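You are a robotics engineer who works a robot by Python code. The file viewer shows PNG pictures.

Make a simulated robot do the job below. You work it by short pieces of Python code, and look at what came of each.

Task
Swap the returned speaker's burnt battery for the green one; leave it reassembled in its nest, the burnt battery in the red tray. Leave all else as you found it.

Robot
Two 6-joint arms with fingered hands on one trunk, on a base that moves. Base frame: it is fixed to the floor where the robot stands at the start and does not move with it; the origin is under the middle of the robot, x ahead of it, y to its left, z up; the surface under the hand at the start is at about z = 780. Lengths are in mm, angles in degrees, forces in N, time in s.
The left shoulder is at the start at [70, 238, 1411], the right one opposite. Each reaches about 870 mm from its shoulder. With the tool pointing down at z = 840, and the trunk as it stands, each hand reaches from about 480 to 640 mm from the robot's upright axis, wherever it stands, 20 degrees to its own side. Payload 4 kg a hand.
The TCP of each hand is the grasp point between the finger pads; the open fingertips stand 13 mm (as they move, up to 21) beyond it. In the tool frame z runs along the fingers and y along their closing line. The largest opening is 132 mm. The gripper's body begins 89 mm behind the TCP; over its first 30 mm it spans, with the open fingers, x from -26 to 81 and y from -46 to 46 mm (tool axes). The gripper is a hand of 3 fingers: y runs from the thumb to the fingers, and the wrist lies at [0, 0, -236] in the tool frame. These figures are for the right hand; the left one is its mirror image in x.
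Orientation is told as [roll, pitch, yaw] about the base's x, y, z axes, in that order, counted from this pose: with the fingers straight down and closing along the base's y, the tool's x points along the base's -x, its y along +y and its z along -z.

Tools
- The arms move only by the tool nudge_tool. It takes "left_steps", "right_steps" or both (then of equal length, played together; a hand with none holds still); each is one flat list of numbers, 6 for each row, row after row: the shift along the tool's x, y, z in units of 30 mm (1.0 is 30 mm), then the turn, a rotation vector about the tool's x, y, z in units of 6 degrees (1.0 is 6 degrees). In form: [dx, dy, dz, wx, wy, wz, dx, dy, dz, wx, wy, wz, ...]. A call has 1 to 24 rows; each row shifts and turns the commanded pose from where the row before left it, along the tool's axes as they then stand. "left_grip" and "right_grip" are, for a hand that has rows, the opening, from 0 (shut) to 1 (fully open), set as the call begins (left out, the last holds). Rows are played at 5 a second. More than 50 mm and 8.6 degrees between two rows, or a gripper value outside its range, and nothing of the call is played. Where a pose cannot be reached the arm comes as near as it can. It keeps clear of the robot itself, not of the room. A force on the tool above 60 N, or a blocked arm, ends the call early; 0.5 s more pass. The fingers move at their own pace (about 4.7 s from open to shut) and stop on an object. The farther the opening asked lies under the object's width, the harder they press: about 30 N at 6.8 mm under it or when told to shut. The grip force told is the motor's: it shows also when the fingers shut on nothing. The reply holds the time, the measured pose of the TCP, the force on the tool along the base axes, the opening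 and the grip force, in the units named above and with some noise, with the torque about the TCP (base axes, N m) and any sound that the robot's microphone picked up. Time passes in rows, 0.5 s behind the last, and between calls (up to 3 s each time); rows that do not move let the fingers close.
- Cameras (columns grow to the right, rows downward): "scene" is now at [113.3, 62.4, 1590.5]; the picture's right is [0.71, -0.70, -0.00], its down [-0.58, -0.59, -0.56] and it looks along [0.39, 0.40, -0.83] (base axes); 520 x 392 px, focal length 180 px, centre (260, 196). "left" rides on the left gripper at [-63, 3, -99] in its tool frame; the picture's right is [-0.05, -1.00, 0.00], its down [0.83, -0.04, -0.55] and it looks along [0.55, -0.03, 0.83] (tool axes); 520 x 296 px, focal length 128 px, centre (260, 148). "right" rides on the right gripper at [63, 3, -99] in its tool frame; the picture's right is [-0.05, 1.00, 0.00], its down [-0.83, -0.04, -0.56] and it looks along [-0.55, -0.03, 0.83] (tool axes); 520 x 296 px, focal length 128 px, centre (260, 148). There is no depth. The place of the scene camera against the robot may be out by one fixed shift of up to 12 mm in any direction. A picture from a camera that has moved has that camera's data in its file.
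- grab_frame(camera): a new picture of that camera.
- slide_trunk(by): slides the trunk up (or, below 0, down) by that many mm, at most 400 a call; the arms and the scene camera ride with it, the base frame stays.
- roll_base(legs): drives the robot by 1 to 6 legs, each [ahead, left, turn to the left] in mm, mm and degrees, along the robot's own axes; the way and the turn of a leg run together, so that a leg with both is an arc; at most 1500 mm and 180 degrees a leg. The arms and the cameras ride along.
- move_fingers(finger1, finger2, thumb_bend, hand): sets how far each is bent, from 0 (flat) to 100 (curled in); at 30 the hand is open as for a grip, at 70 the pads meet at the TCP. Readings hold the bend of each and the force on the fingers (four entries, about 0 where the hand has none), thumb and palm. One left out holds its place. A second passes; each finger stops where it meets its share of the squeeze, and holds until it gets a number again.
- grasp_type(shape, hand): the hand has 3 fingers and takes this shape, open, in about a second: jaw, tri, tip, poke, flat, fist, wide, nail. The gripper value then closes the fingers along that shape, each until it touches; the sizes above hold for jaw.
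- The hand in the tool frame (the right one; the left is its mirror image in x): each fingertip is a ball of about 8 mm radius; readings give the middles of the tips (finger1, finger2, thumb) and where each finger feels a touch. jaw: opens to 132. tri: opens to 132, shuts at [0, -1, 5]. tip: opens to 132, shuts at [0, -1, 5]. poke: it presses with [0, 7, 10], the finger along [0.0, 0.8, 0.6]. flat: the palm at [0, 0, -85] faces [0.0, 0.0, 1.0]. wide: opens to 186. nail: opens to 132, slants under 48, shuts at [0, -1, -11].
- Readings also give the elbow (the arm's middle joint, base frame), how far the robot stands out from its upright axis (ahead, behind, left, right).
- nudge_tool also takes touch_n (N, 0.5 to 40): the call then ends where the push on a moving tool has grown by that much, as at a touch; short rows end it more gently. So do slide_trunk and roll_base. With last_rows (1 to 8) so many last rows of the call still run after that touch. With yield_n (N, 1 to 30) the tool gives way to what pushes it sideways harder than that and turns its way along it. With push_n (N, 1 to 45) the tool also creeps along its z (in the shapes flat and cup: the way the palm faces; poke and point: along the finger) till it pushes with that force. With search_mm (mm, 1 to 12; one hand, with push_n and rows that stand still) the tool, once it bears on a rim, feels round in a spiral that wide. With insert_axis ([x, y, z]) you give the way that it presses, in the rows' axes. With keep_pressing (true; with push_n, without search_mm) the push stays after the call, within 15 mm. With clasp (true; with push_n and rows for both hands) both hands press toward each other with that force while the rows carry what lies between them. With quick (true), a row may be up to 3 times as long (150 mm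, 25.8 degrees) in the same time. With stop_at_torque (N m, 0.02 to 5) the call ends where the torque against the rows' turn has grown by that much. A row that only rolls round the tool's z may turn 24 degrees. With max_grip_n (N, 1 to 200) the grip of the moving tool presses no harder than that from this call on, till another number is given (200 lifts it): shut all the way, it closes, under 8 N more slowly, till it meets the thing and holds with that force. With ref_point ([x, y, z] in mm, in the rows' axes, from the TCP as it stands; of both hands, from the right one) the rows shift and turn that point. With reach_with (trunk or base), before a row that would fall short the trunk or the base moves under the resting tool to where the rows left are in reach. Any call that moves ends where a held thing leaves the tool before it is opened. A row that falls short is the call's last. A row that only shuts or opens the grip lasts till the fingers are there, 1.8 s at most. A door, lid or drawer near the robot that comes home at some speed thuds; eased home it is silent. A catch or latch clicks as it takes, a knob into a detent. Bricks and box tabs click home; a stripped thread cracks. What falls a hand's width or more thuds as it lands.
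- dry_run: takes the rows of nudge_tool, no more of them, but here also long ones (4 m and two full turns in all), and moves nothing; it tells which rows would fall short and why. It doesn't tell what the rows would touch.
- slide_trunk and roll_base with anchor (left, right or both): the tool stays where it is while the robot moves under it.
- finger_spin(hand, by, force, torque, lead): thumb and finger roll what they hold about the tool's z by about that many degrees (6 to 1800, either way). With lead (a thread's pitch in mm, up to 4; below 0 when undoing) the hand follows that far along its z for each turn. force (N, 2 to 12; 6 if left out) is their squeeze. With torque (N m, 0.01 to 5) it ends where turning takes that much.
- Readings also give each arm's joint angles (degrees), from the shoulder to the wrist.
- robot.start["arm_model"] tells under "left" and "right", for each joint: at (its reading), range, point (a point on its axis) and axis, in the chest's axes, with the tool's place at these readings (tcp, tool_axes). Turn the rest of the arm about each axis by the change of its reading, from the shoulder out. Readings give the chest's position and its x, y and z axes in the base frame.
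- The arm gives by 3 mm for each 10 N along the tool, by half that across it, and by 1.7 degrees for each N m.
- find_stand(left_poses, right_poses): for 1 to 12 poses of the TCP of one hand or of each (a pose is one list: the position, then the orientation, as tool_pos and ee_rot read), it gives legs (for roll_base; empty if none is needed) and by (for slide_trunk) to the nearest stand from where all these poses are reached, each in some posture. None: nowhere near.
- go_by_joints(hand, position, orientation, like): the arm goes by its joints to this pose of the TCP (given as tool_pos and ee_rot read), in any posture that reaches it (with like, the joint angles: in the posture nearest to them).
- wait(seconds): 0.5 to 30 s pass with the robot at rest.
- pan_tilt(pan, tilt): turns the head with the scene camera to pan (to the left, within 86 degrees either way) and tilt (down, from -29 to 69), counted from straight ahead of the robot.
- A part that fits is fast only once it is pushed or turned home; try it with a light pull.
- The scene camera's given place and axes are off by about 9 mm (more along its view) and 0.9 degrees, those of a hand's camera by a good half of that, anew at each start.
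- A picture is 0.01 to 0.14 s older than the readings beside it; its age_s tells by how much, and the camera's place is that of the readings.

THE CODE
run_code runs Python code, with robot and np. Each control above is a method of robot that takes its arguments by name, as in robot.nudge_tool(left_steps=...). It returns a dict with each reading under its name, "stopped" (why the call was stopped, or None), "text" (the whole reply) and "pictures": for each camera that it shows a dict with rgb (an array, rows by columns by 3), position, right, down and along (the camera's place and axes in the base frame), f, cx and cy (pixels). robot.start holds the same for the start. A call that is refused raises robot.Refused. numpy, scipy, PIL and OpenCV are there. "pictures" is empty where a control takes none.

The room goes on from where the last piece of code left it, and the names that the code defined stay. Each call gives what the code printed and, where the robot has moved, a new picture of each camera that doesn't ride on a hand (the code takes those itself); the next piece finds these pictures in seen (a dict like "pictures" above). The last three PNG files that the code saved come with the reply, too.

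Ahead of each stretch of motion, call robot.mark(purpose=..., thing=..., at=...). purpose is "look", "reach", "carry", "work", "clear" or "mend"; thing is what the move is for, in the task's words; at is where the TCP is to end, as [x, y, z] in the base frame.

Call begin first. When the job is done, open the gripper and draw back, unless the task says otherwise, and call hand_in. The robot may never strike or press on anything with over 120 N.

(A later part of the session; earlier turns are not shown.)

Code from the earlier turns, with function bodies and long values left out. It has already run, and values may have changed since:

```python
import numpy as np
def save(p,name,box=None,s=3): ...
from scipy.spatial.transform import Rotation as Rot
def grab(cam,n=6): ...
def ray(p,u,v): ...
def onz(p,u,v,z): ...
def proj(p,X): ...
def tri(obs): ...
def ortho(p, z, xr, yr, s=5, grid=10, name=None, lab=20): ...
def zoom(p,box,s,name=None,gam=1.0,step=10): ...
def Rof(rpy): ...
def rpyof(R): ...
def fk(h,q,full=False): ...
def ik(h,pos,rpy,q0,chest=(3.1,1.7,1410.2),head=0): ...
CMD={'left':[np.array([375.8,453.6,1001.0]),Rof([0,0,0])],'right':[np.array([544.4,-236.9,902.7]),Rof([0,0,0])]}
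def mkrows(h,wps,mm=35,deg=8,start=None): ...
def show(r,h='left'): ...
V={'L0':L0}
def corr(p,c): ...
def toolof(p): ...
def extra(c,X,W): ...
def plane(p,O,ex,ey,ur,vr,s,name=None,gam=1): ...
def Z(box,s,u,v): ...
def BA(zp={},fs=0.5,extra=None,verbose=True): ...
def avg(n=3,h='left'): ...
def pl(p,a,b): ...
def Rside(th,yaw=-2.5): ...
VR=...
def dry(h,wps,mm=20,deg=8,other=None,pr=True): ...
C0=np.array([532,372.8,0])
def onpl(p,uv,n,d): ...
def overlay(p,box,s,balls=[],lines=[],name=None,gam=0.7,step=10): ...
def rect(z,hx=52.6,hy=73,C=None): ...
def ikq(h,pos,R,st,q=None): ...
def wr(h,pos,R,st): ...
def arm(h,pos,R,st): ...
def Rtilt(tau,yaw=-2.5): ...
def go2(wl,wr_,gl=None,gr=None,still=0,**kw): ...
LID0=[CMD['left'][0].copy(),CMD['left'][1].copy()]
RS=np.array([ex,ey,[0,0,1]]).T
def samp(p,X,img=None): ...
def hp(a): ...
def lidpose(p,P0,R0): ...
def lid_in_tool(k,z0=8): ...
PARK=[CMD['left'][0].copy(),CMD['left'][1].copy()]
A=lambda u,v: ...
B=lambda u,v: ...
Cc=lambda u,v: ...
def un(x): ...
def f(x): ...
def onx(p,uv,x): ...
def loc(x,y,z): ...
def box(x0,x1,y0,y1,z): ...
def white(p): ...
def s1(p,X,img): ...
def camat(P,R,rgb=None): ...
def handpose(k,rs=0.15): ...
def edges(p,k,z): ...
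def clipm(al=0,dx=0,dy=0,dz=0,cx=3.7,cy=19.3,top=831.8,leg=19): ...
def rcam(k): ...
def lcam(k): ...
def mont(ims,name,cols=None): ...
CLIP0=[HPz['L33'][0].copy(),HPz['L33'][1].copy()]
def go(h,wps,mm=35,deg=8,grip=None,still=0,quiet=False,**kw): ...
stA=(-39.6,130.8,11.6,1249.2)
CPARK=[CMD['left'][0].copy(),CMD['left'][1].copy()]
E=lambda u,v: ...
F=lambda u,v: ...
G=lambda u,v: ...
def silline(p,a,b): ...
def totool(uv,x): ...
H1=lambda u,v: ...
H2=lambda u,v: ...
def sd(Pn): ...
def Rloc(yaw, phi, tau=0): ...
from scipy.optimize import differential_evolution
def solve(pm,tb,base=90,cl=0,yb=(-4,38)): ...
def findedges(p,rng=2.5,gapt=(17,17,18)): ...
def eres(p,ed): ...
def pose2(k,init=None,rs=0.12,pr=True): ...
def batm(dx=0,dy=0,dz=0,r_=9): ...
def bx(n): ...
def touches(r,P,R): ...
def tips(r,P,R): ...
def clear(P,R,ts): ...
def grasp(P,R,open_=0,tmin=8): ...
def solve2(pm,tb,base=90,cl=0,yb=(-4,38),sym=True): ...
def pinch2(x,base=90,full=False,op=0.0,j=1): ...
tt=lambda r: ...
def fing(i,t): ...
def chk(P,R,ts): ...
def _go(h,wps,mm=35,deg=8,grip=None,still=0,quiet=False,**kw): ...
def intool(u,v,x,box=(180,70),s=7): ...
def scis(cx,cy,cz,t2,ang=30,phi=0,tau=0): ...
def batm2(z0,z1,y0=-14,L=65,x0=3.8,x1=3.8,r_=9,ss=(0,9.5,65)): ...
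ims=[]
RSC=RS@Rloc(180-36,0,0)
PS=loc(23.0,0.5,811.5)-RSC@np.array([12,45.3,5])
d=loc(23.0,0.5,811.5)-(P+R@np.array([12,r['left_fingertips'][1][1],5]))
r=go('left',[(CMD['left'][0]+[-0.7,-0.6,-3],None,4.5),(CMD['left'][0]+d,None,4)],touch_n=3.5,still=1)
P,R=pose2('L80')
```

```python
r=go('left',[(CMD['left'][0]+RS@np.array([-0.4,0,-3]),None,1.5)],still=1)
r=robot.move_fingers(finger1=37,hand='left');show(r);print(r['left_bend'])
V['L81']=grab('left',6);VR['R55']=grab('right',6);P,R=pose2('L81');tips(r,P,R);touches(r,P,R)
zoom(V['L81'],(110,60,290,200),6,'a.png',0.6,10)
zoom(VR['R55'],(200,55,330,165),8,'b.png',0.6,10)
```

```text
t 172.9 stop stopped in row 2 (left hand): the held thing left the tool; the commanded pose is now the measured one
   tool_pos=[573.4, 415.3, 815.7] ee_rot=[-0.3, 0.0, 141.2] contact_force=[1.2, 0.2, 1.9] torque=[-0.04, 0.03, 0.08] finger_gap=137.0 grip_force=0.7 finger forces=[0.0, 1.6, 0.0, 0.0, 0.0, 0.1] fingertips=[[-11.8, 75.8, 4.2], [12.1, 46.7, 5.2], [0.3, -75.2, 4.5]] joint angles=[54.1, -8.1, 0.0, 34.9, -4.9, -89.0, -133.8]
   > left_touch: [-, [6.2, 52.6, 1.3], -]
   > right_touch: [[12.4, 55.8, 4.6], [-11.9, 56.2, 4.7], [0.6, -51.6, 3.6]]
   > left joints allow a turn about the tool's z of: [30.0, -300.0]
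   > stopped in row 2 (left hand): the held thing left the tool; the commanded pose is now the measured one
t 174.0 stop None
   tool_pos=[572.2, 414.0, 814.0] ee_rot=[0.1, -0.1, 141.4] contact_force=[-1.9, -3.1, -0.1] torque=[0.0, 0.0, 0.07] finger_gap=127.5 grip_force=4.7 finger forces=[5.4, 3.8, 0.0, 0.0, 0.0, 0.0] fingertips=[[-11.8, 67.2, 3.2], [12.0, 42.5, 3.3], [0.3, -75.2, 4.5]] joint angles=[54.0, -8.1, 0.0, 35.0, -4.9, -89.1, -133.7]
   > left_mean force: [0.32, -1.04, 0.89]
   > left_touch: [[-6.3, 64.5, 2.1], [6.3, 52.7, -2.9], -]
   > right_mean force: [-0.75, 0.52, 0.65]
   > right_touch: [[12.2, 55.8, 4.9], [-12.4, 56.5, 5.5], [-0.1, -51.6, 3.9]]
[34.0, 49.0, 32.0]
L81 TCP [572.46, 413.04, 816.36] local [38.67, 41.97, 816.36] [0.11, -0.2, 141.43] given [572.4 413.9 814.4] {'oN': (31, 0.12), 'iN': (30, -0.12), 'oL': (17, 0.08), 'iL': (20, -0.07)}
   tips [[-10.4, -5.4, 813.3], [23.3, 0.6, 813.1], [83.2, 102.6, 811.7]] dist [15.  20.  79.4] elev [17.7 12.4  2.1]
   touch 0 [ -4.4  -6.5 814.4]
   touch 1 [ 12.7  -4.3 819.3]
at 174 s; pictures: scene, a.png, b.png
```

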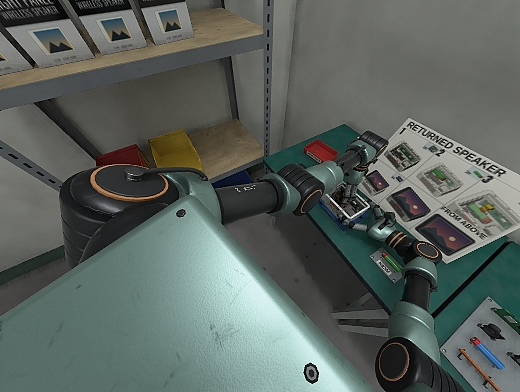

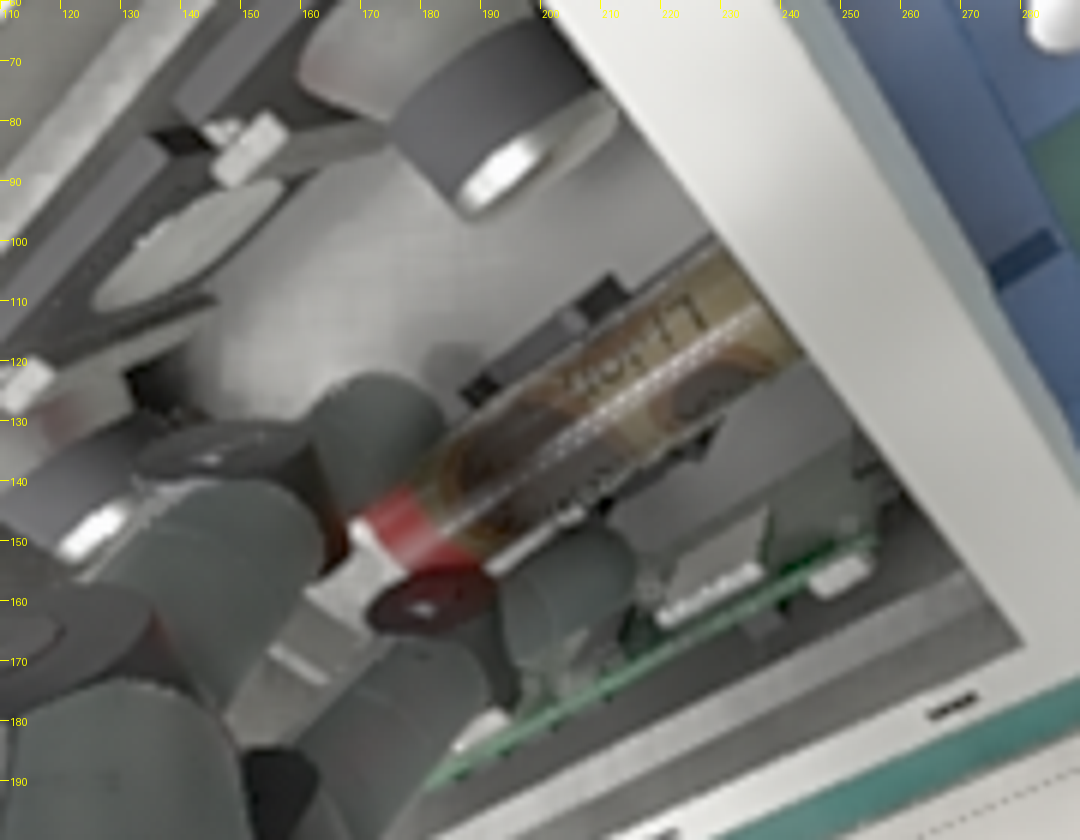

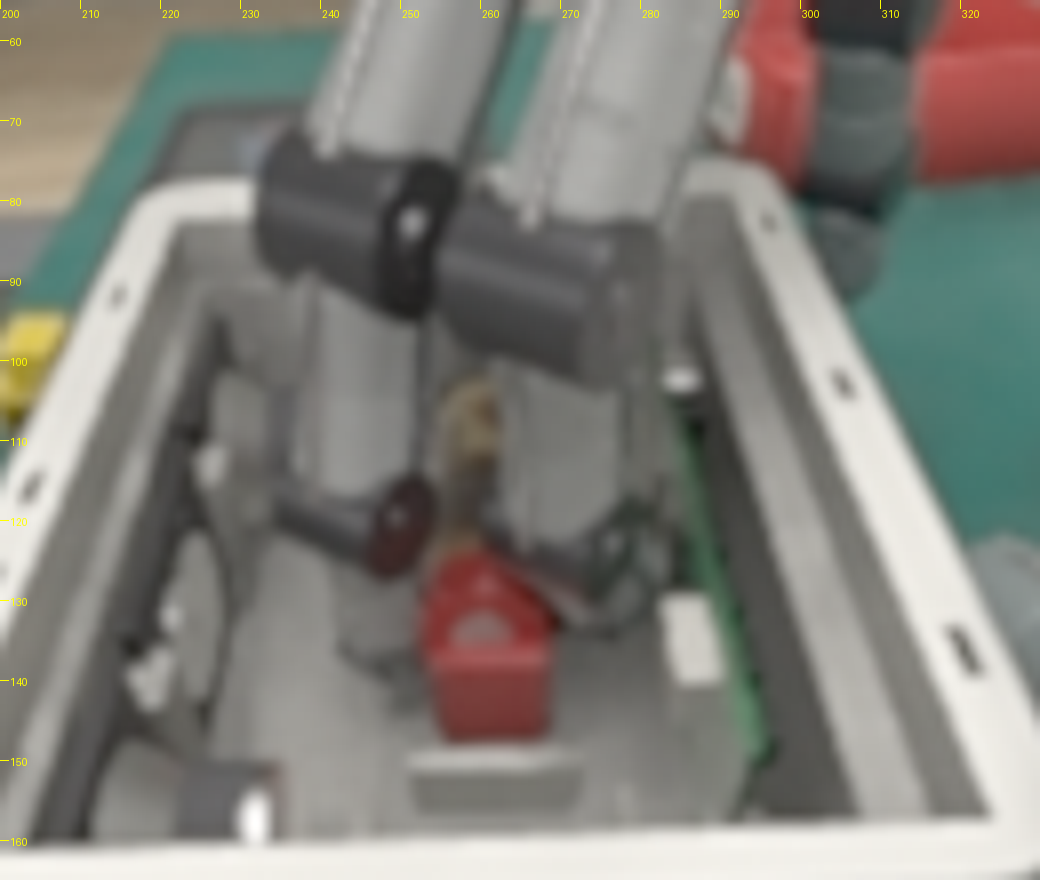

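```python
r=robot.wait(seconds=1);show(r);print(r['left_bend'])
V['L82']=grab('left',3);P,R=pose2('L82');tips(r,P,R);touches(r,P,R)
```

```text
t 175.0 stop None
   tool_pos=[572.5, 413.8, 814.5] ee_rot=[0.2, 0.0, 141.4] contact_force=[1.4, -2.0, -0.6] torque=[0.0, -0.01, 0.09] finger_gap=126.1 grip_force=5.1 finger forces=[4.4, 5.1, 0.0, 0.1, 0.0, 0.1] fingertips=[[-12.3, 65.9, 5.1], [11.5, 40.8, 6.2], [0.3, -75.2, 4.5]] joint angles=[54.1, -8.1, 0.0, 34.7, -4.7, -89.0, -133.8]
   > left_mean force: [-2.1, -3.5, 1.64]
   > left_touch: [[-7.0, 62.8, 4.0], [6.8, 49.4, 0.1], -]
   > right_mean force: [1.72, 2.51, 0.47]
   > right_touch: [[12.3, 55.8, 5.3], [-12.6, 55.7, 4.7], [0.5, -51.1, 3.4]]
[35.0, 50.0, 32.0]
L82 TCP [572.16, 412.45, 817.23] local [38.39, 41.36, 817.23] [0.18, -0.16, 141.41] given [572.8 413.9 814.8] {'oN': (31, 0.14), 'iN': (31, -0.12), 'oL': (19, 0.09), 'iL': (19, -0.09)}
   tips [[-10.4, -4.7, 812.4], [23.6, 1.6, 811.1], [82.9, 101.9, 812.5]] dist [14.6 20.  79.2] elev [14.1  6.7  2.7]
   touch 0 [ -4.3  -5.3 813.4]
   touch 1 [ 14.8  -2.6 817.3]
at 175 s; pictures: scene
```

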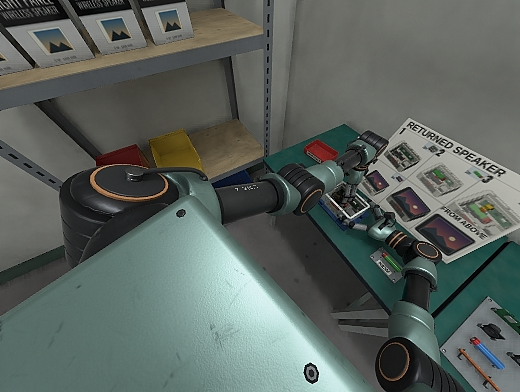

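```python
r=robot.move_fingers(finger1=41,finger2=45,hand='left');show(r);print(r['left_bend'])
r=robot.wait(seconds=0.7);show(r);print(r['left_bend'])
V['L83']=grab('left',6);VR['R56']=grab('right',6);P,R=pose2('L83');tips(r,P,R);touches(r,P,R)
zoom(V['L83'],(110,60,290,200),6,'a.png',0.6,10)
zoom(VR['R56'],(200,55,330,165),8,'b.png',0.6,10)
```

```text
t 175.9 stop None
   tool_pos=[573.3, 416.0, 814.3] ee_rot=[-0.4, 0.1, 141.3] contact_force=[-0.2, -0.6, 0.5] torque=[0.05, -0.03, 0.09] finger_gap=127.4 grip_force=10.1 finger forces=[9.4, 9.8, 0.1, 0.1, 0.0, 0.0] fingertips=[[-12.3, 67.1, 3.1], [12.4, 44.5, 6.4], [0.3, -75.2, 4.5]] joint angles=[53.9, -8.1, 0.0, 35.2, -5.0, -89.0, -133.8]
   > left_mean force: [0.3, -1.16, 0.03]
   > left_touch: [[-7.5, 64.6, 2.5], [5.6, 53.7, -0.5], -]
   > right_mean force: [-0.74, 1.05, 1.15]
   > right_touch: [[12.5, 56.4, 4.7], [-11.9, 55.4, 5.9], [0.2, -52.2, 4.0]]
[34.0, 48.0, 32.0]
t 176.6 stop None
   tool_pos=[573.3, 416.0, 814.3] ee_rot=[-0.4, 0.1, 141.3] contact_force=[-0.4, -1.6, 0.3] torque=[0.04, -0.07, 0.07] finger_gap=127.4 grip_force=9.2 finger forces=[9.4, 9.9, 0.0, 0.1, 0.0, 0.0] fingertips=[[-12.3, 67.1, 3.1], [12.4, 44.5, 6.4], [0.3, -75.2, 4.5]] joint angles=[54.0, -8.1, 0.0, 35.1, -5.0, -89.0, -133.8]
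   > left_mean force: [-0.14, -1.01, -0.21]
   > left_touch: [[-7.1, 64.2, 2.8], [6.1, 52.9, 0.3], -]
   > right_mean force: [-0.47, 1.04, 1.32]
   > right_touch: [[12.0, 55.9, 4.6], [-12.2, 56.2, 4.3], [-0.2, -52.6, 3.9]]
[34.0, 48.0, 32.0]
L83 TCP [573.64, 414.49, 817.12] local [39.78, 43.46, 817.12] [-0.18, -0.09, 141.45] given [573.5 413.3 816.7] {'oN': (31, 0.15), 'iN': (30, -0.13), 'oL': (21, 0.09), 'iL': (20, -0.09)}
   tips [[-9.7, -3.5, 813.8], [23.6, 0.2, 810.6], [84.3, 104.1, 812.9]] dist [14.4 19.9 80.6] elev [20.5  5.1  2.9]
   touch 0 [ -3.7  -4.3 814.1]
   touch 1 [ 13.6  -2.9 816.6]
at 177 s; pictures: scene, a.png, b.png
```

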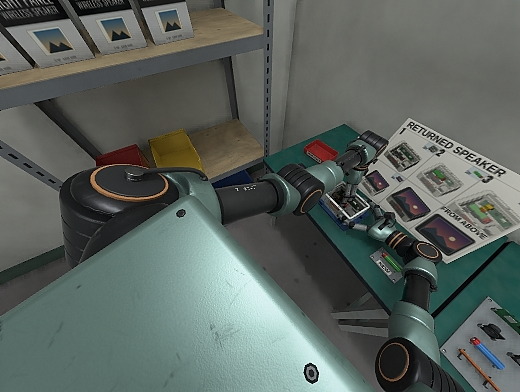

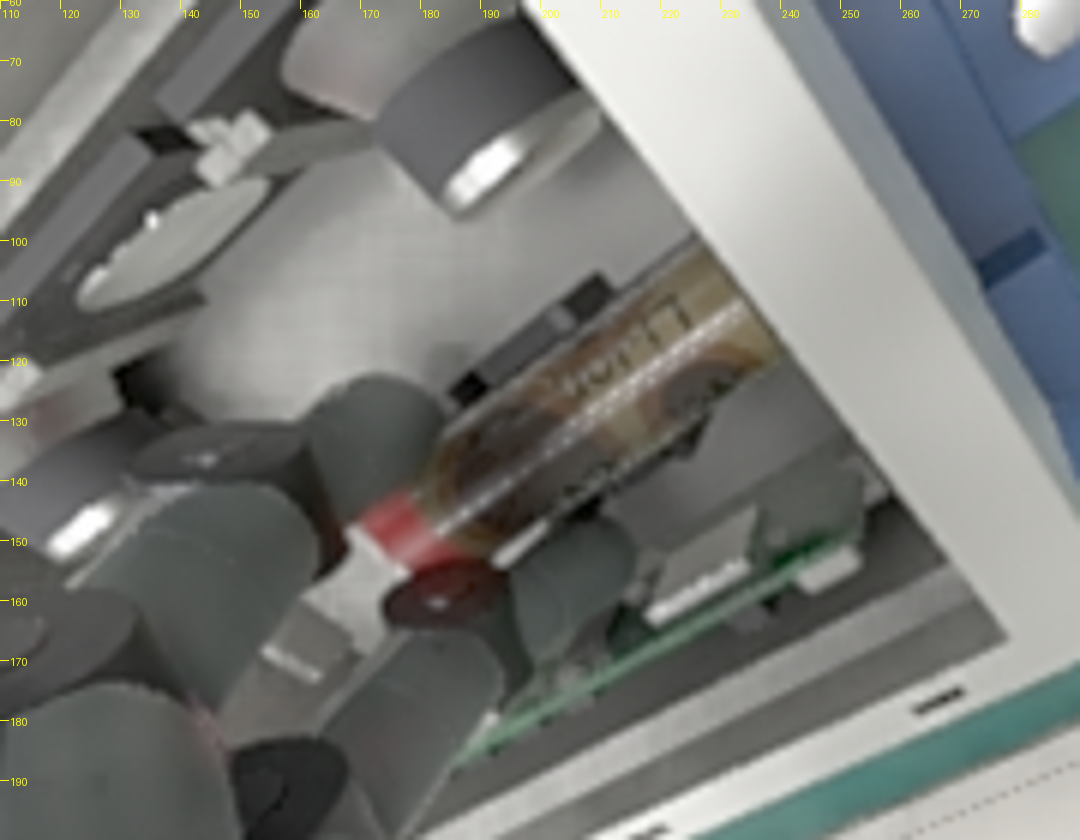

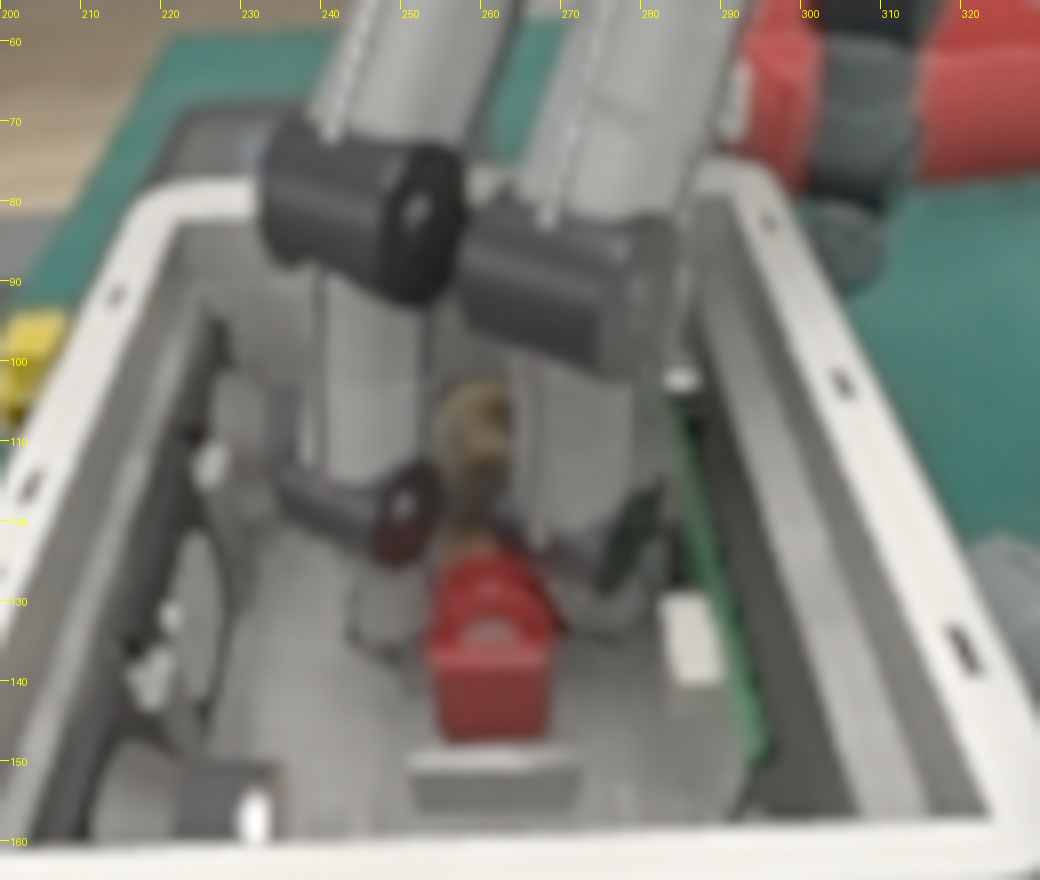

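```python
robot.mark(purpose='work',thing='burnt battery',at=[float(v) for v in CMD['left'][0]+[0,0,20]])
r=go('left',[(CMD['left'][0]+RS@np.array([0,0.8,8]),None,2)],still=2)
V['L84']=grab('left',6);VR['R57']=grab('right',6);P,R=pose2('L84');tips(r,P,R);touches(r,P,R)
zoom(V['L84'],(110,60,290,200),6,'a.png',0.6,10)
zoom(VR['R57'],(200,55,330,165),8,'b.png',0.6,10)
```

```text
t 178.1 stop None
   tool_pos=[573.3, 416.1, 819.5] ee_rot=[-0.7, 0.0, 141.4] contact_force=[0.4, -2.5, -4.9] torque=[0.26, -0.28, 0.1] finger_gap=127.1 grip_force=8.8 finger forces=[9.1, 8.6, 0.0, 0.0, 0.1, 0.0] fingertips=[[-12.3, 67.1, 3.1], [12.4, 44.5, 6.4], [0.3, -75.2, 4.5]] joint angles=[53.1, -8.3, 0.0, 37.8, -5.5, -90.5, -133.8]
   > left_mean force: [0.44, -1.97, -6.07]
   > left_touch: [[-7.3, 64.6, 4.1], [6.4, 52.1, 0.7], -]
   > right_mean force: [-0.17, 0.88, 3.18]
   > right_touch: [[11.5, 55.6, 6.0], [-11.5, 56.4, 4.8], [-0.3, -52.4, 3.5]]
   > left joints allow a turn about the tool's z of: [30.0, -300.0]
L84 TCP [573.19, 415.5, 821.15] local [39.28, 44.45, 821.15] [-0.63, -0.04, 141.35] given [572.8 415.6 822. ] {'oN': (32, 0.14), 'iN': (30, -0.15), 'oL': (22, 0.13), 'iL': (21, -0.14)}
   tips [[-10.2, -2.4, 817.3], [23.1, 1.3, 814.3], [83.9, 105.0, 817.5]] dist [16.4 20.  80.6] elev [31.3 15.8  6.2]
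   touch 0 [ -4.7  -3.4 816.3]
   touch 1 [ 13.7  -1.4 819.9]
at 178 s; pictures: scene, a.png, b.png
```

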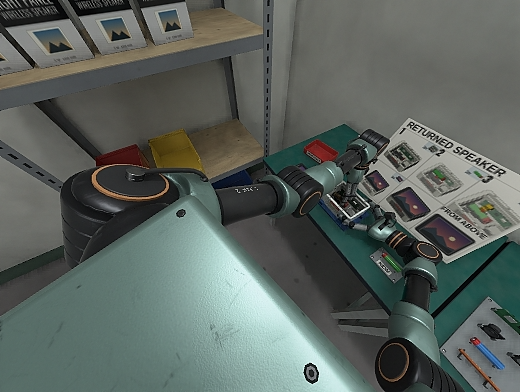

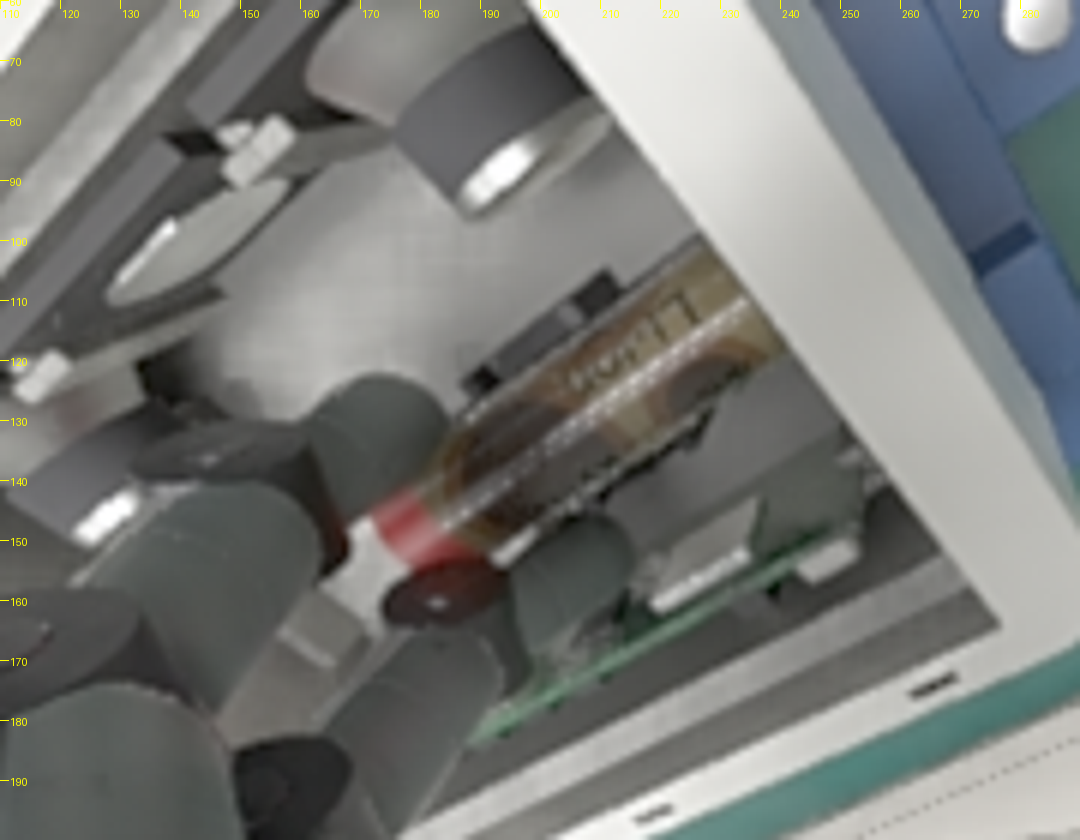

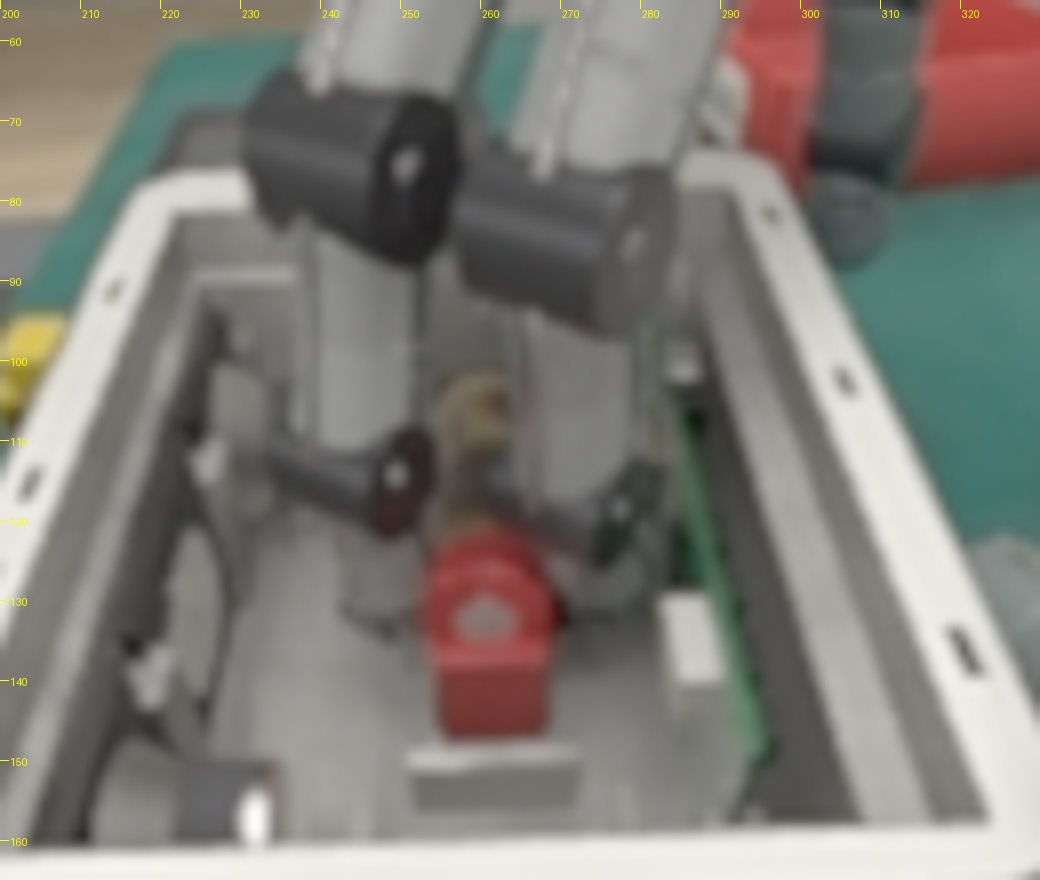

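```python
r=go('left',[(CMD['left'][0]+RS@np.array([0,0,5]),None,1.7)],still=2)
V['L85']=grab('left',6);VR['R58']=grab('right',6);P,R=pose2('L85');tips(r,P,R);touches(r,P,R)
zoom(V['L85'],(110,60,290,200),6,'a.png',0.6,10)
zoom(VR['R58'],(200,55,330,165),8,'b.png',0.6,10)
```

```text
t 179.4 stop None
   tool_pos=[573.3, 416.3, 828.7] ee_rot=[-0.2, 0.0, 141.2] contact_force=[-0.1, 0.0, -0.1] torque=[0.02, 0.02, 0.0] finger_gap=125.4 grip_force=9.8 finger forces=[9.1, 9.4, 0.0, 0.0, 0.1, 0.1] fingertips=[[-11.4, 65.1, 3.2], [11.5, 45.2, 6.4], [0.3, -75.2, 4.5]] joint angles=[53.5, -8.2, 0.0, 38.5, -5.1, -91.9, -134.1]
   > left_mean force: [-0.31, -0.24, -0.9]
   > left_touch: [[-7.7, 61.6, 4.6], [6.6, 51.2, 4.7], -]
   > right_mean force: [0.35, -0.15, 1.58]
   > right_touch: [[12.3, 57.0, 4.9], [-12.6, 56.1, 5.0], [-0.3, -52.0, 4.3]]
   > left joints allow a turn about the tool's z of: [30.0, -300.0]
   > heard: pop
L85 TCP [572.81, 415.73, 830.64] local [38.9, 44.67, 830.64] [-0.24, -0.11, 141.41] given [572.5 415.  830.1] {'oN': (37, 0.12), 'iN': (33, -0.1), 'oL': (25, 0.08), 'iL': (22, -0.07)}
   tips [[-8.7, -1.2, 827.2], [21.6, 1.4, 824.0], [83.4, 105.3, 826.5]] dist [22.2 23.4 81.6] elev [55.9 40.6 12.5]
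   touch 0 [ -3.6  -0.5 825.8]
   touch 1 [ 14.1  -0.6 825.7]
at 179 s; pictures: scene, a.png, b.png
```

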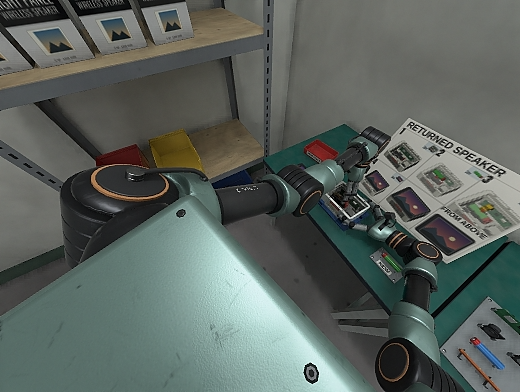

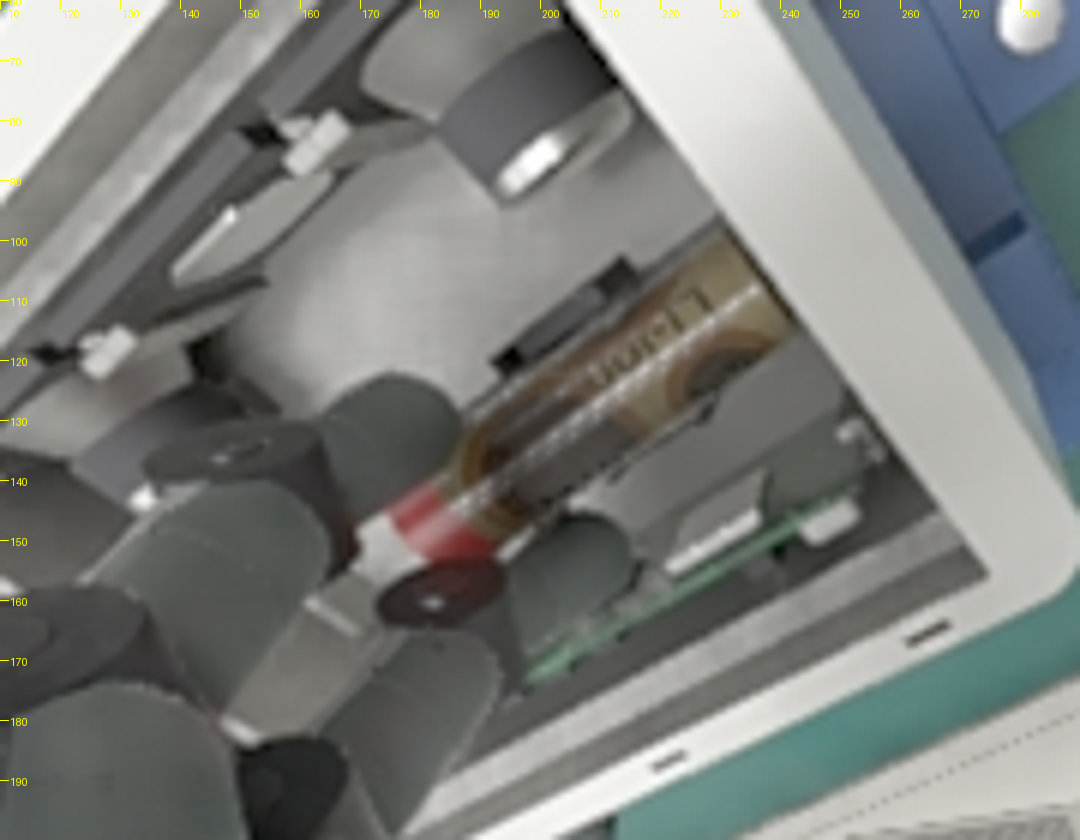

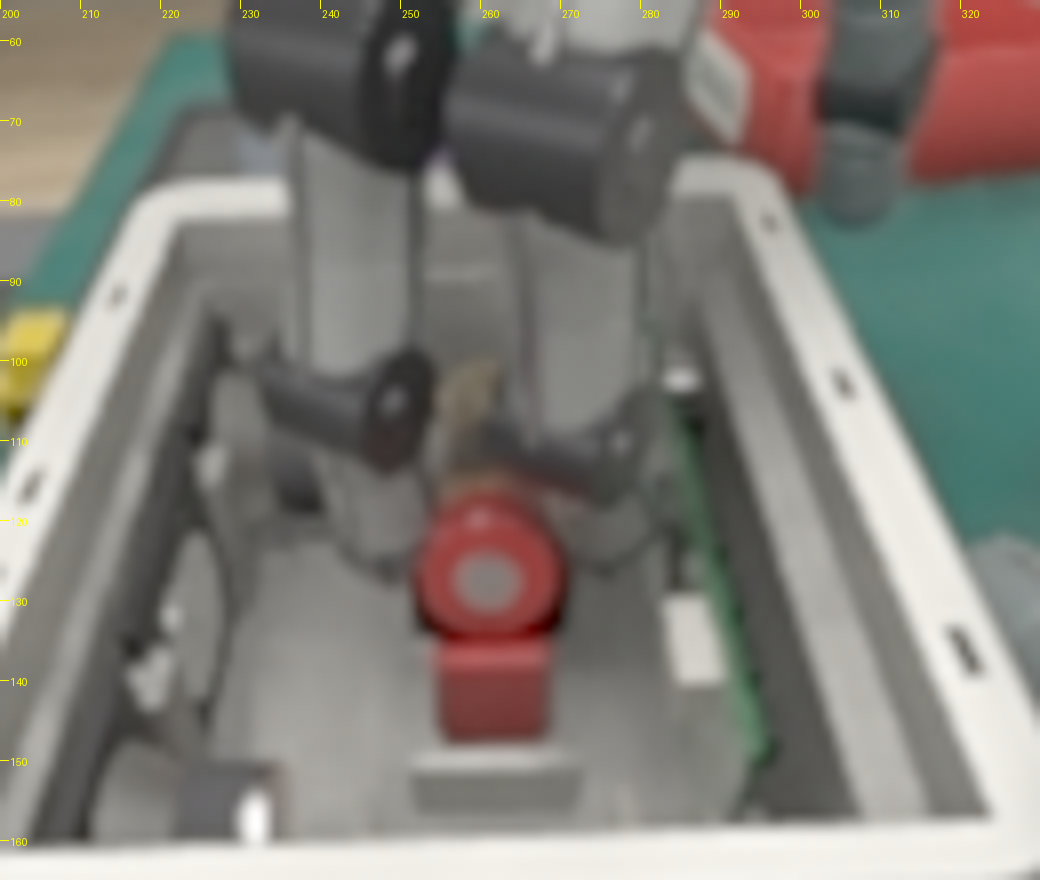

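```python
robot.mark(purpose='carry',thing='burnt battery',at=[620,620,800])
r=go('left',[(CMD['left'][0]+RS@np.array([0,-2,8]),None,4),(CMD['left'][0]+RS@np.array([0,-4,22]),None,7)],still=2)
V['L86']=grab('left',6);VR['R59']=grab('right',6);P,R=pose2('L86');tips(r,P,R);touches(r,P,R)
zoom(V['L86'],(110,60,290,200),6,'a.png',0.6,10)
zoom(VR['R59'],(200,55,330,165),8,'b.png',0.6,10)
```

```text
t 181.1 stop None
   tool_pos=[572.9, 412.7, 851.0] ee_rot=[-0.2, 0.0, 141.2] contact_force=[0.4, 0.0, -0.8] torque=[0.0, -0.04, -0.01] finger_gap=125.4 grip_force=9.3 finger forces=[9.1, 9.5, 0.1, 0.1, 0.1, 0.0] fingertips=[[-11.4, 65.1, 3.2], [11.5, 45.2, 6.4], [0.3, -75.2, 4.5]] joint angles=[53.0, -8.7, 0.0, 43.2, -5.5, -96.2, -134.1]
   > left_mean force: [-0.05, -0.38, 0.03]
   > left_touch: [[-7.0, 62.1, 4.6], [6.4, 52.4, 4.3], -]
   > right_mean force: [0.25, 0.11, 1.53]
   > right_touch: [[11.9, 55.4, 4.8], [-12.0, 55.8, 5.3], [-0.4, -52.2, 3.8]]
   > left joints allow a turn about the tool's z of: [30.0, -300.0]
L86 TCP [571.12, 411.48, 849.53] local [37.4, 40.34, 849.53] [-0.1, -0.01, 141.41] given [573.  411.9 852.7] {'oN': (46, 0.17), 'iN': (40, -0.18), 'oL': (29, 0.17), 'iL': (27, -0.2)}
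   tips [[-10.2, -5.5, 846.2], [20.1, -2.9, 843.1], [81.9, 100.9, 845.2]] dist [39.9 37.9 86.2] elev [69.5 64.6 25. ]
   touch 0 [ -4.8  -5.7 844.8]
   touch 1 [ 11.7  -5.8 845.1]
at 181 s; pictures: scene, a.png, b.png
```

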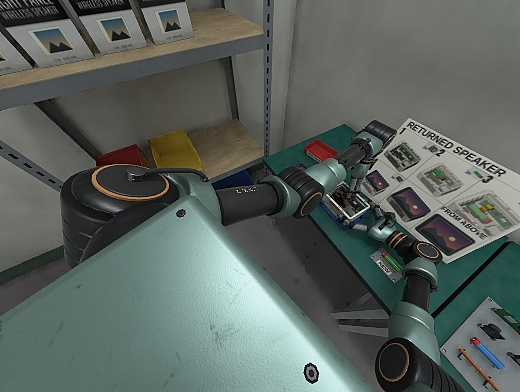

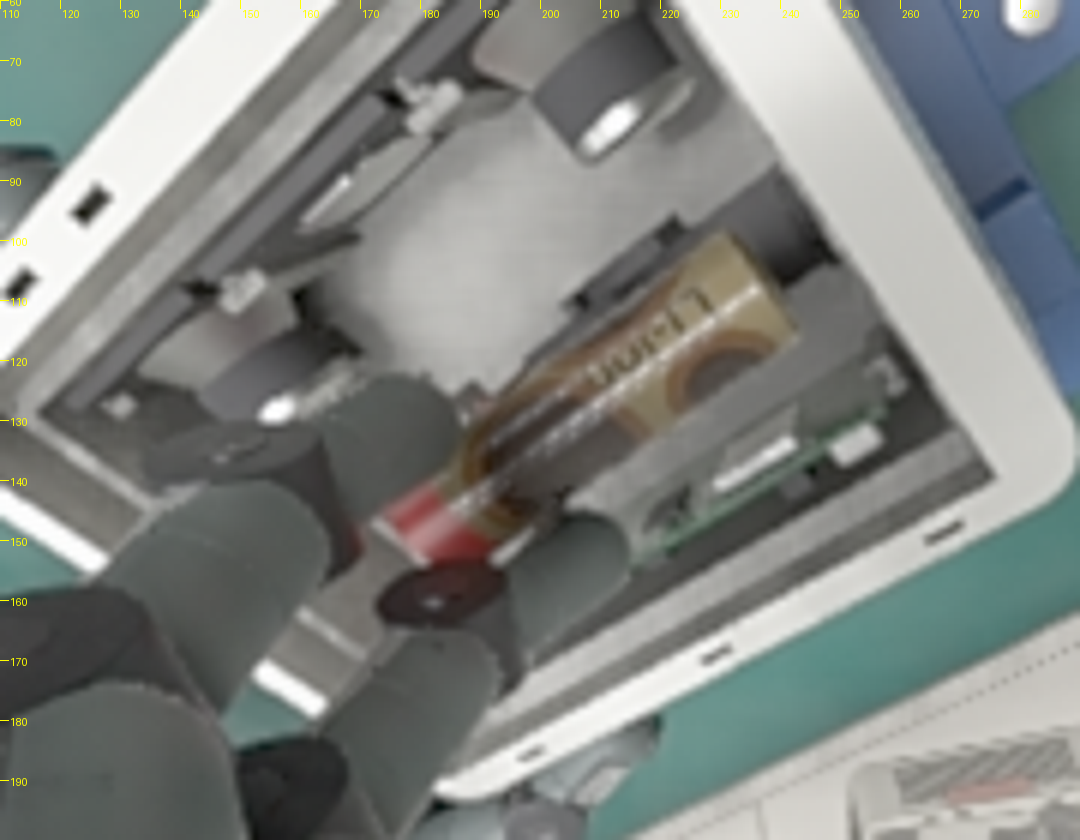

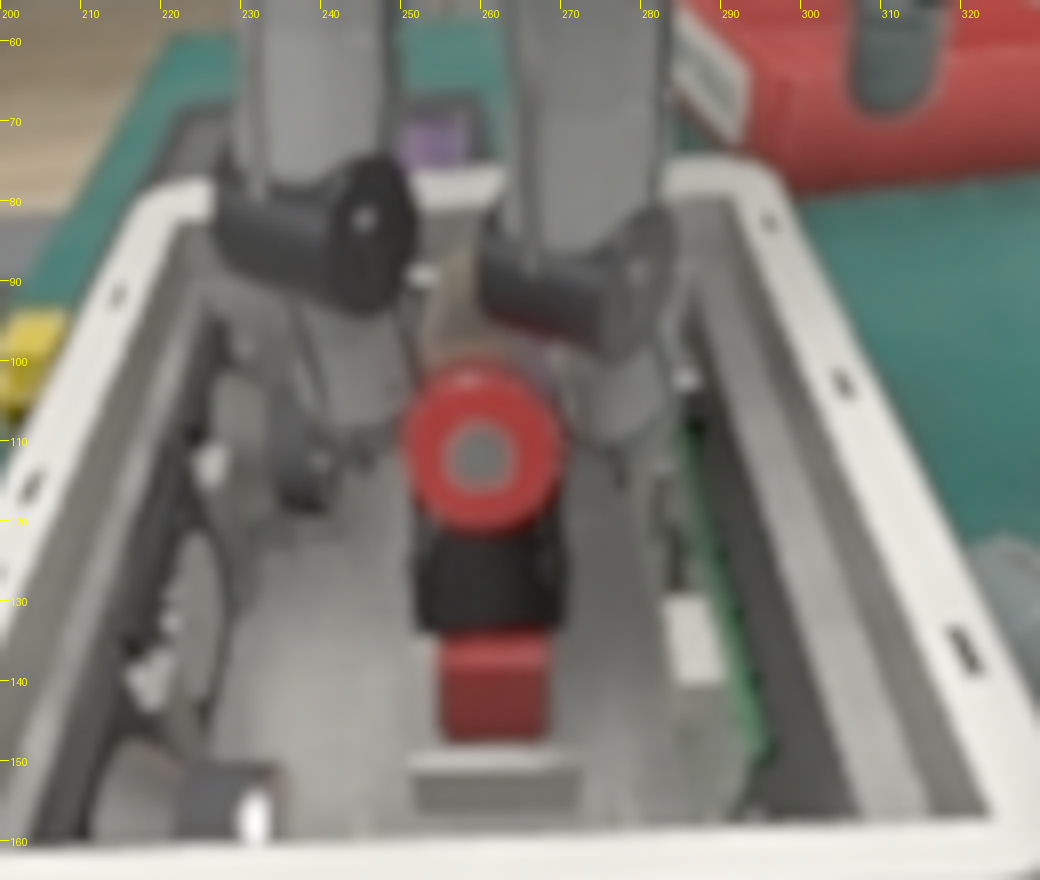

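```python
TR=np.array([[732,590,817],[710,707,817],[618,707,817],[632,576,817]],float)
ln=[list(TR)+[TR[0]]]
overlay(lcam('L71'),(280,0,520,200),4,[],ln,'a.png',0.7,20)
overlay(rcam('R46'),(260,30,360,100),8,[],ln,'b.png',0.7,10)
S_=grab('scene',8);overlay(S_,(270,110,390,220),8,[],ln+[[loc(a,b,845.5) for a,b in ((-54,-73),(54,-73),(54,74),(-54,74),(-54,-73))]],'c.png',0.7,10)
print(ikq('left',P,R,stA,r['left_joint angles']),r['left_joint angles'])
print([(j['range']) for j in robot.start['arm_model']['left']['joints']] if 'joints' in robot.start['arm_model']['left'] else robot.start['arm_model']['left'])
print(PARK,CPARK,CLIP0,LID0)
```

```text
(array([  53.4,   -8.4,    0. ,   41.7,   -5.1,  -95.4, -133.9]), np.float64(0.0), array([ 255.2,  384.6, 1085.5])) [53.0, -8.7, 0.0, 43.2, -5.5, -96.2, -134.1]
{'at': [-13.29, 65.68, 0.0, 111.02, 62.75, -85.88, 109.12], 'range': [[-66.0, 170.0], [-23.0, 147.0], [0.0, 0.0], [2.0, 144.0], [-164.0, 164.0], [-115.0, 115.0], [-172.0, 172.0]], 'point': [[67.0, 166.4, 0.8], [67.0, 236.2, 0.8], [58.0, 323.9, -37.6], [66.1, 528.5, -134.2], [169.0, 520.9, -154.8], [371.2, 450.8, -169.7], [371.4, 450.9, -224.7]], 'axis': [[0.0, -1.0, -0.001], [0.9737, 0.0002, -0.2278], [0.0, 0.0, 0.0], [-0.2076, -0.4109, -0.8877], [-0.9426, 0.3268, 0.0692], [-0.3277, -0.9448, -0.0019], [-0.0031, -0.0009, 1.0]], 'slides': [False, False, False, False, False, False, False], 'tcp': [372.0, 451.1, -406.0], 'tool_axes': [[-1.0, 0.0001, -0.0031], [0.0001, 1.0, 0.0009], [0.0031, 0.0009, -1.0]]}
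[array([497.8, 574.7, 798.8]), array([[ 0.,  1.,  0.],
       [ 1., -0., -0.],
       [-0.,  0., -1.]])] [array([440.6, 476.8, 806.5]), array([[ 0.,  1.,  0.],
       [ 1., -0., -0.],
       [-0.,  0., -1.]])] [array([536.6, 391.8, 834.4]), array([[ 0.,  1.,  0.],
       [ 1., -0., -0.],
       [-0.,  0., -1.]])] [array([532.6, 373.1, 852.9]), array([[ 0.,  1.,  0.],
       [ 1., -0., -0.],
       [-0.,  0., -1.]])]
at 181 s; pictures: a.png, b.png, c.png
```

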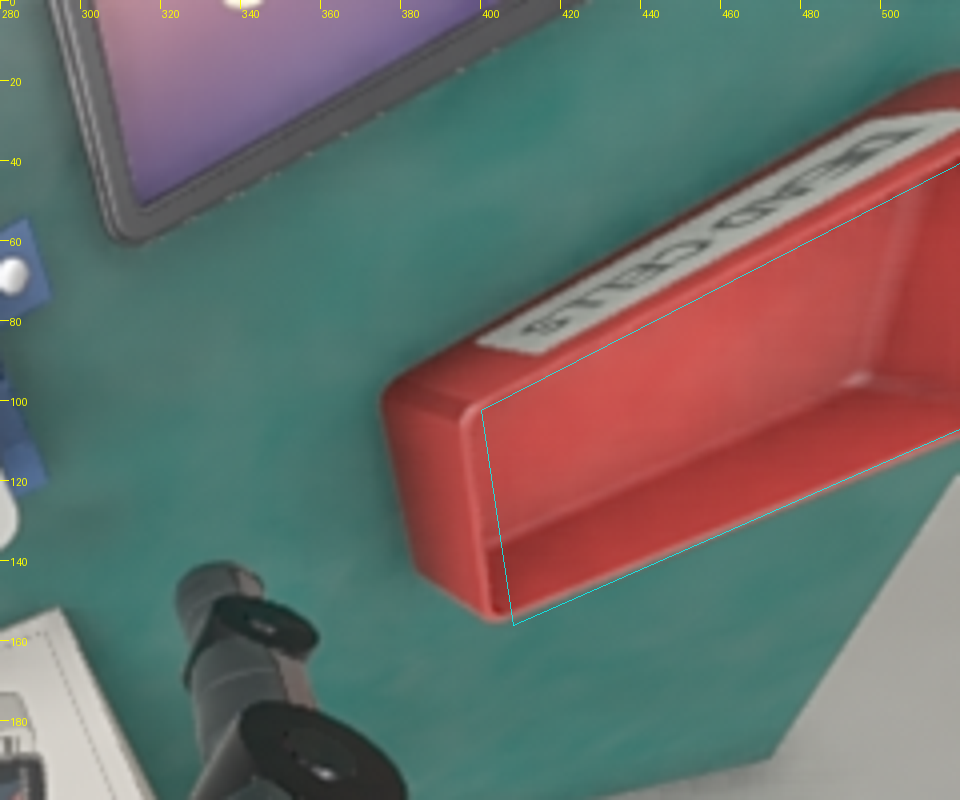

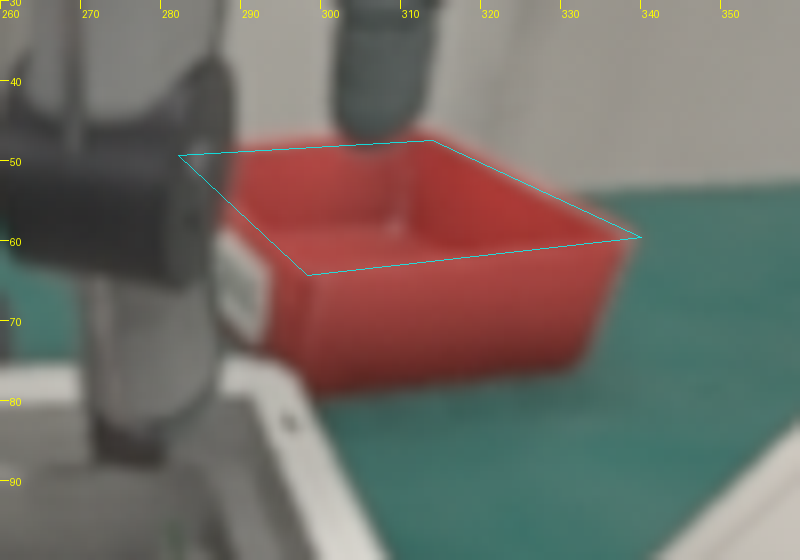

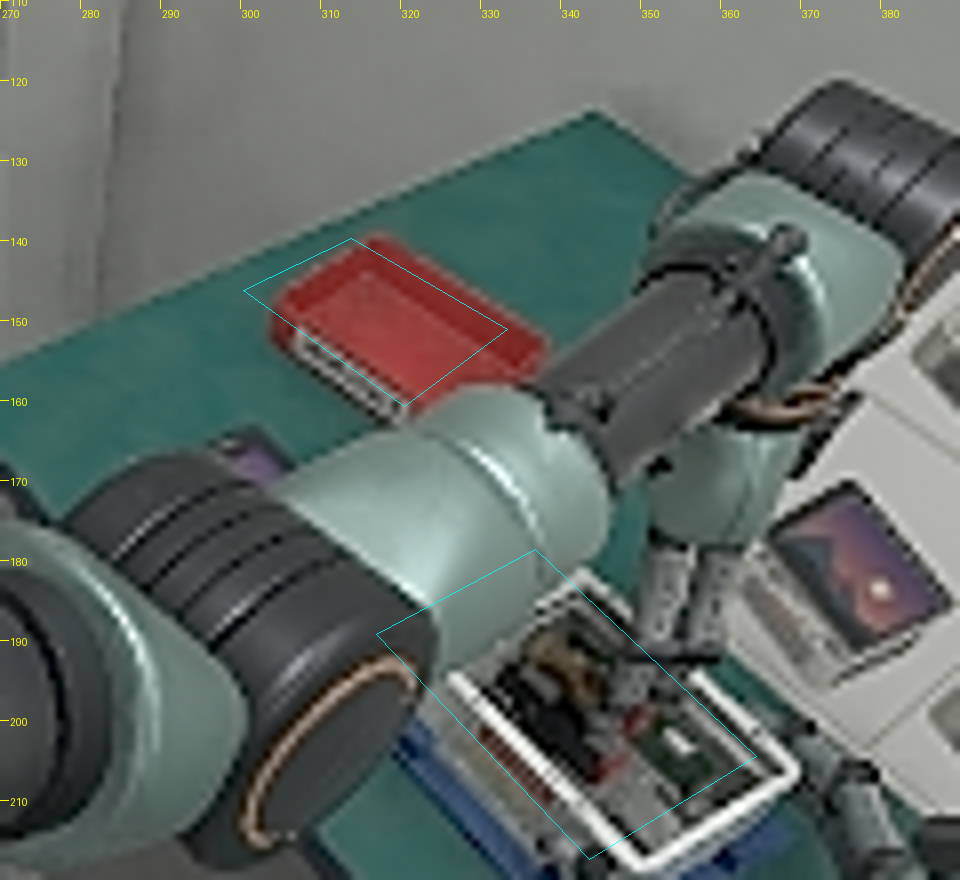

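```python
def arm2(pos,R,st):
    R=R if np.ndim(R)==2 else Rof(R)
    a=arm('left',pos,R,st)
    C=Rot.from_euler('z',st[2],degrees=True).as_matrix()
    w=C.T@(np.array(pos)-236*R[:,2]-[st[0],st[1],st[3]])-[67,236.3,0.5]
    pi,ro=np.radians(a[1:3]);u=np.array([np.sin(pi)*np.cos(ro),np.sin(ro),-np.cos(pi)*np.cos(ro)]);e=np.array([np.cos(pi),0,np.sin(pi)])
    el=321.8*(np.cos(np.radians(5.46))*u+np.sin(np.radians(5.46))*e);f=w-el;f/=np.linalg.norm(f)
    return np.r_[a,np.degrees(np.arccos(f@(C.T@R[:,2])))]
print(arm2(P,R,stA),arm2([535.7,372.6,833],[-2.9,-3.5,78.6],stA),'true -96.2, -99.3',arm2([487,451,872],[0,0,-92],stA))
PO={'tray':((695,655,806),[0,0,141]),'trayH':((695,655,870),[0,0,141]),'new':((503,123,800),[0,0,88]),'newH':((503,123,850),[0,0,88]),'bay':((536,385,822),[0,0,-92]),'bayH':((533,373,882),[0,0,-92]),'clip':((440.6,476.8,806),[0,0,-92]),'clipH':((470,455,878),[0,0,-92]),'lid':((498,575,799),[0,0,-92]),'lidH':((505,530,875),[0,0,-92])}
def marg(st,keys,pr=False):
    m=[]
    for k in keys:
        a=arm2(*PO[k],st);m+=[(632-a[0])/5,a[3],(110-a[4])/1.5]
        if pr: print('  ',k,a)
    return min(m)
s=differential_evolution(lambda x:-marg(x,PO),[(-150,90),(0,400),(-50,20),(1150,1450)],seed=0,maxiter=60,polish=False);print(s.x,-s.fun);marg(s.x,PO,True)
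PO2=dict(PO);PO['tray']=((626,617,806),[0,0,-39]);PO['trayH']=((626,617,870),[0,0,-39])
s=differential_evolution(lambda x:-marg(x,PO),[(-150,90),(0,400),(-50,20),(1150,1450)],seed=0,maxiter=60,polish=False);print(s.x,-s.fun);marg(s.x,PO,True)
PO=PO2
```

```text
[615.7  53.4  -8.4  10.6  90. ] [572.4  38.6 -14.7   0.8  93.8] true -96.2, -99.3 [533.2  35.9  -3.9  10.8 108.2]
[ -15.1  398.9  -50.  1329.1] 9.233778796635443
   tray [585.8 -20.5  66.9  75.4  59.9]
   trayH [557.2 -49.1  90.   98.5  49. ]
   new [560.8  24.6  -2.1   9.4  87.3]
   newH [536.3  24.9  -2.3   9.3  96.1]
   bay [440.3 -11.   40.1  48.9  85.4]
   bayH [407.2  -9.1  46.1  55.   92.3]
   clip [370.1 -43.5  60.   68.5  61.7]
   clipH [341.6 -46.9  90.   98.5  50.5]
   lid [419.6 -66.5  90.   98.5  25.4]
   lidH [369.3 -52.6  90.   98.5  40.5]
[  89.4  121.1  -49.9 1169.1] 22.481369931694093
   tray [ 519.6 -128.1   90.    98.5   61.6]
   trayH [ 507.6 -147.6   90.    98.5   76. ]
   new [252.4 -32.4  85.2  93.7  72.6]
   newH [229.9 -22.9  90.   98.5  76.3]
   bay [297.6 -80.2  90.   98.5  30.1]
   bayH [271.4 -62.9  90.   98.5  66.7]
   clip [ 311.9 -131.4   90.    98.5   46.3]
   clipH [ 286.1 -144.1   90.    98.5   62.6]
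   lid [ 420.3 -138.2   90.    98.5   50.1]
   lidH [ 367.3 -152.3   90.    98.5   63.3]
at 181 s; pictures: none, as the robot has not moved
```

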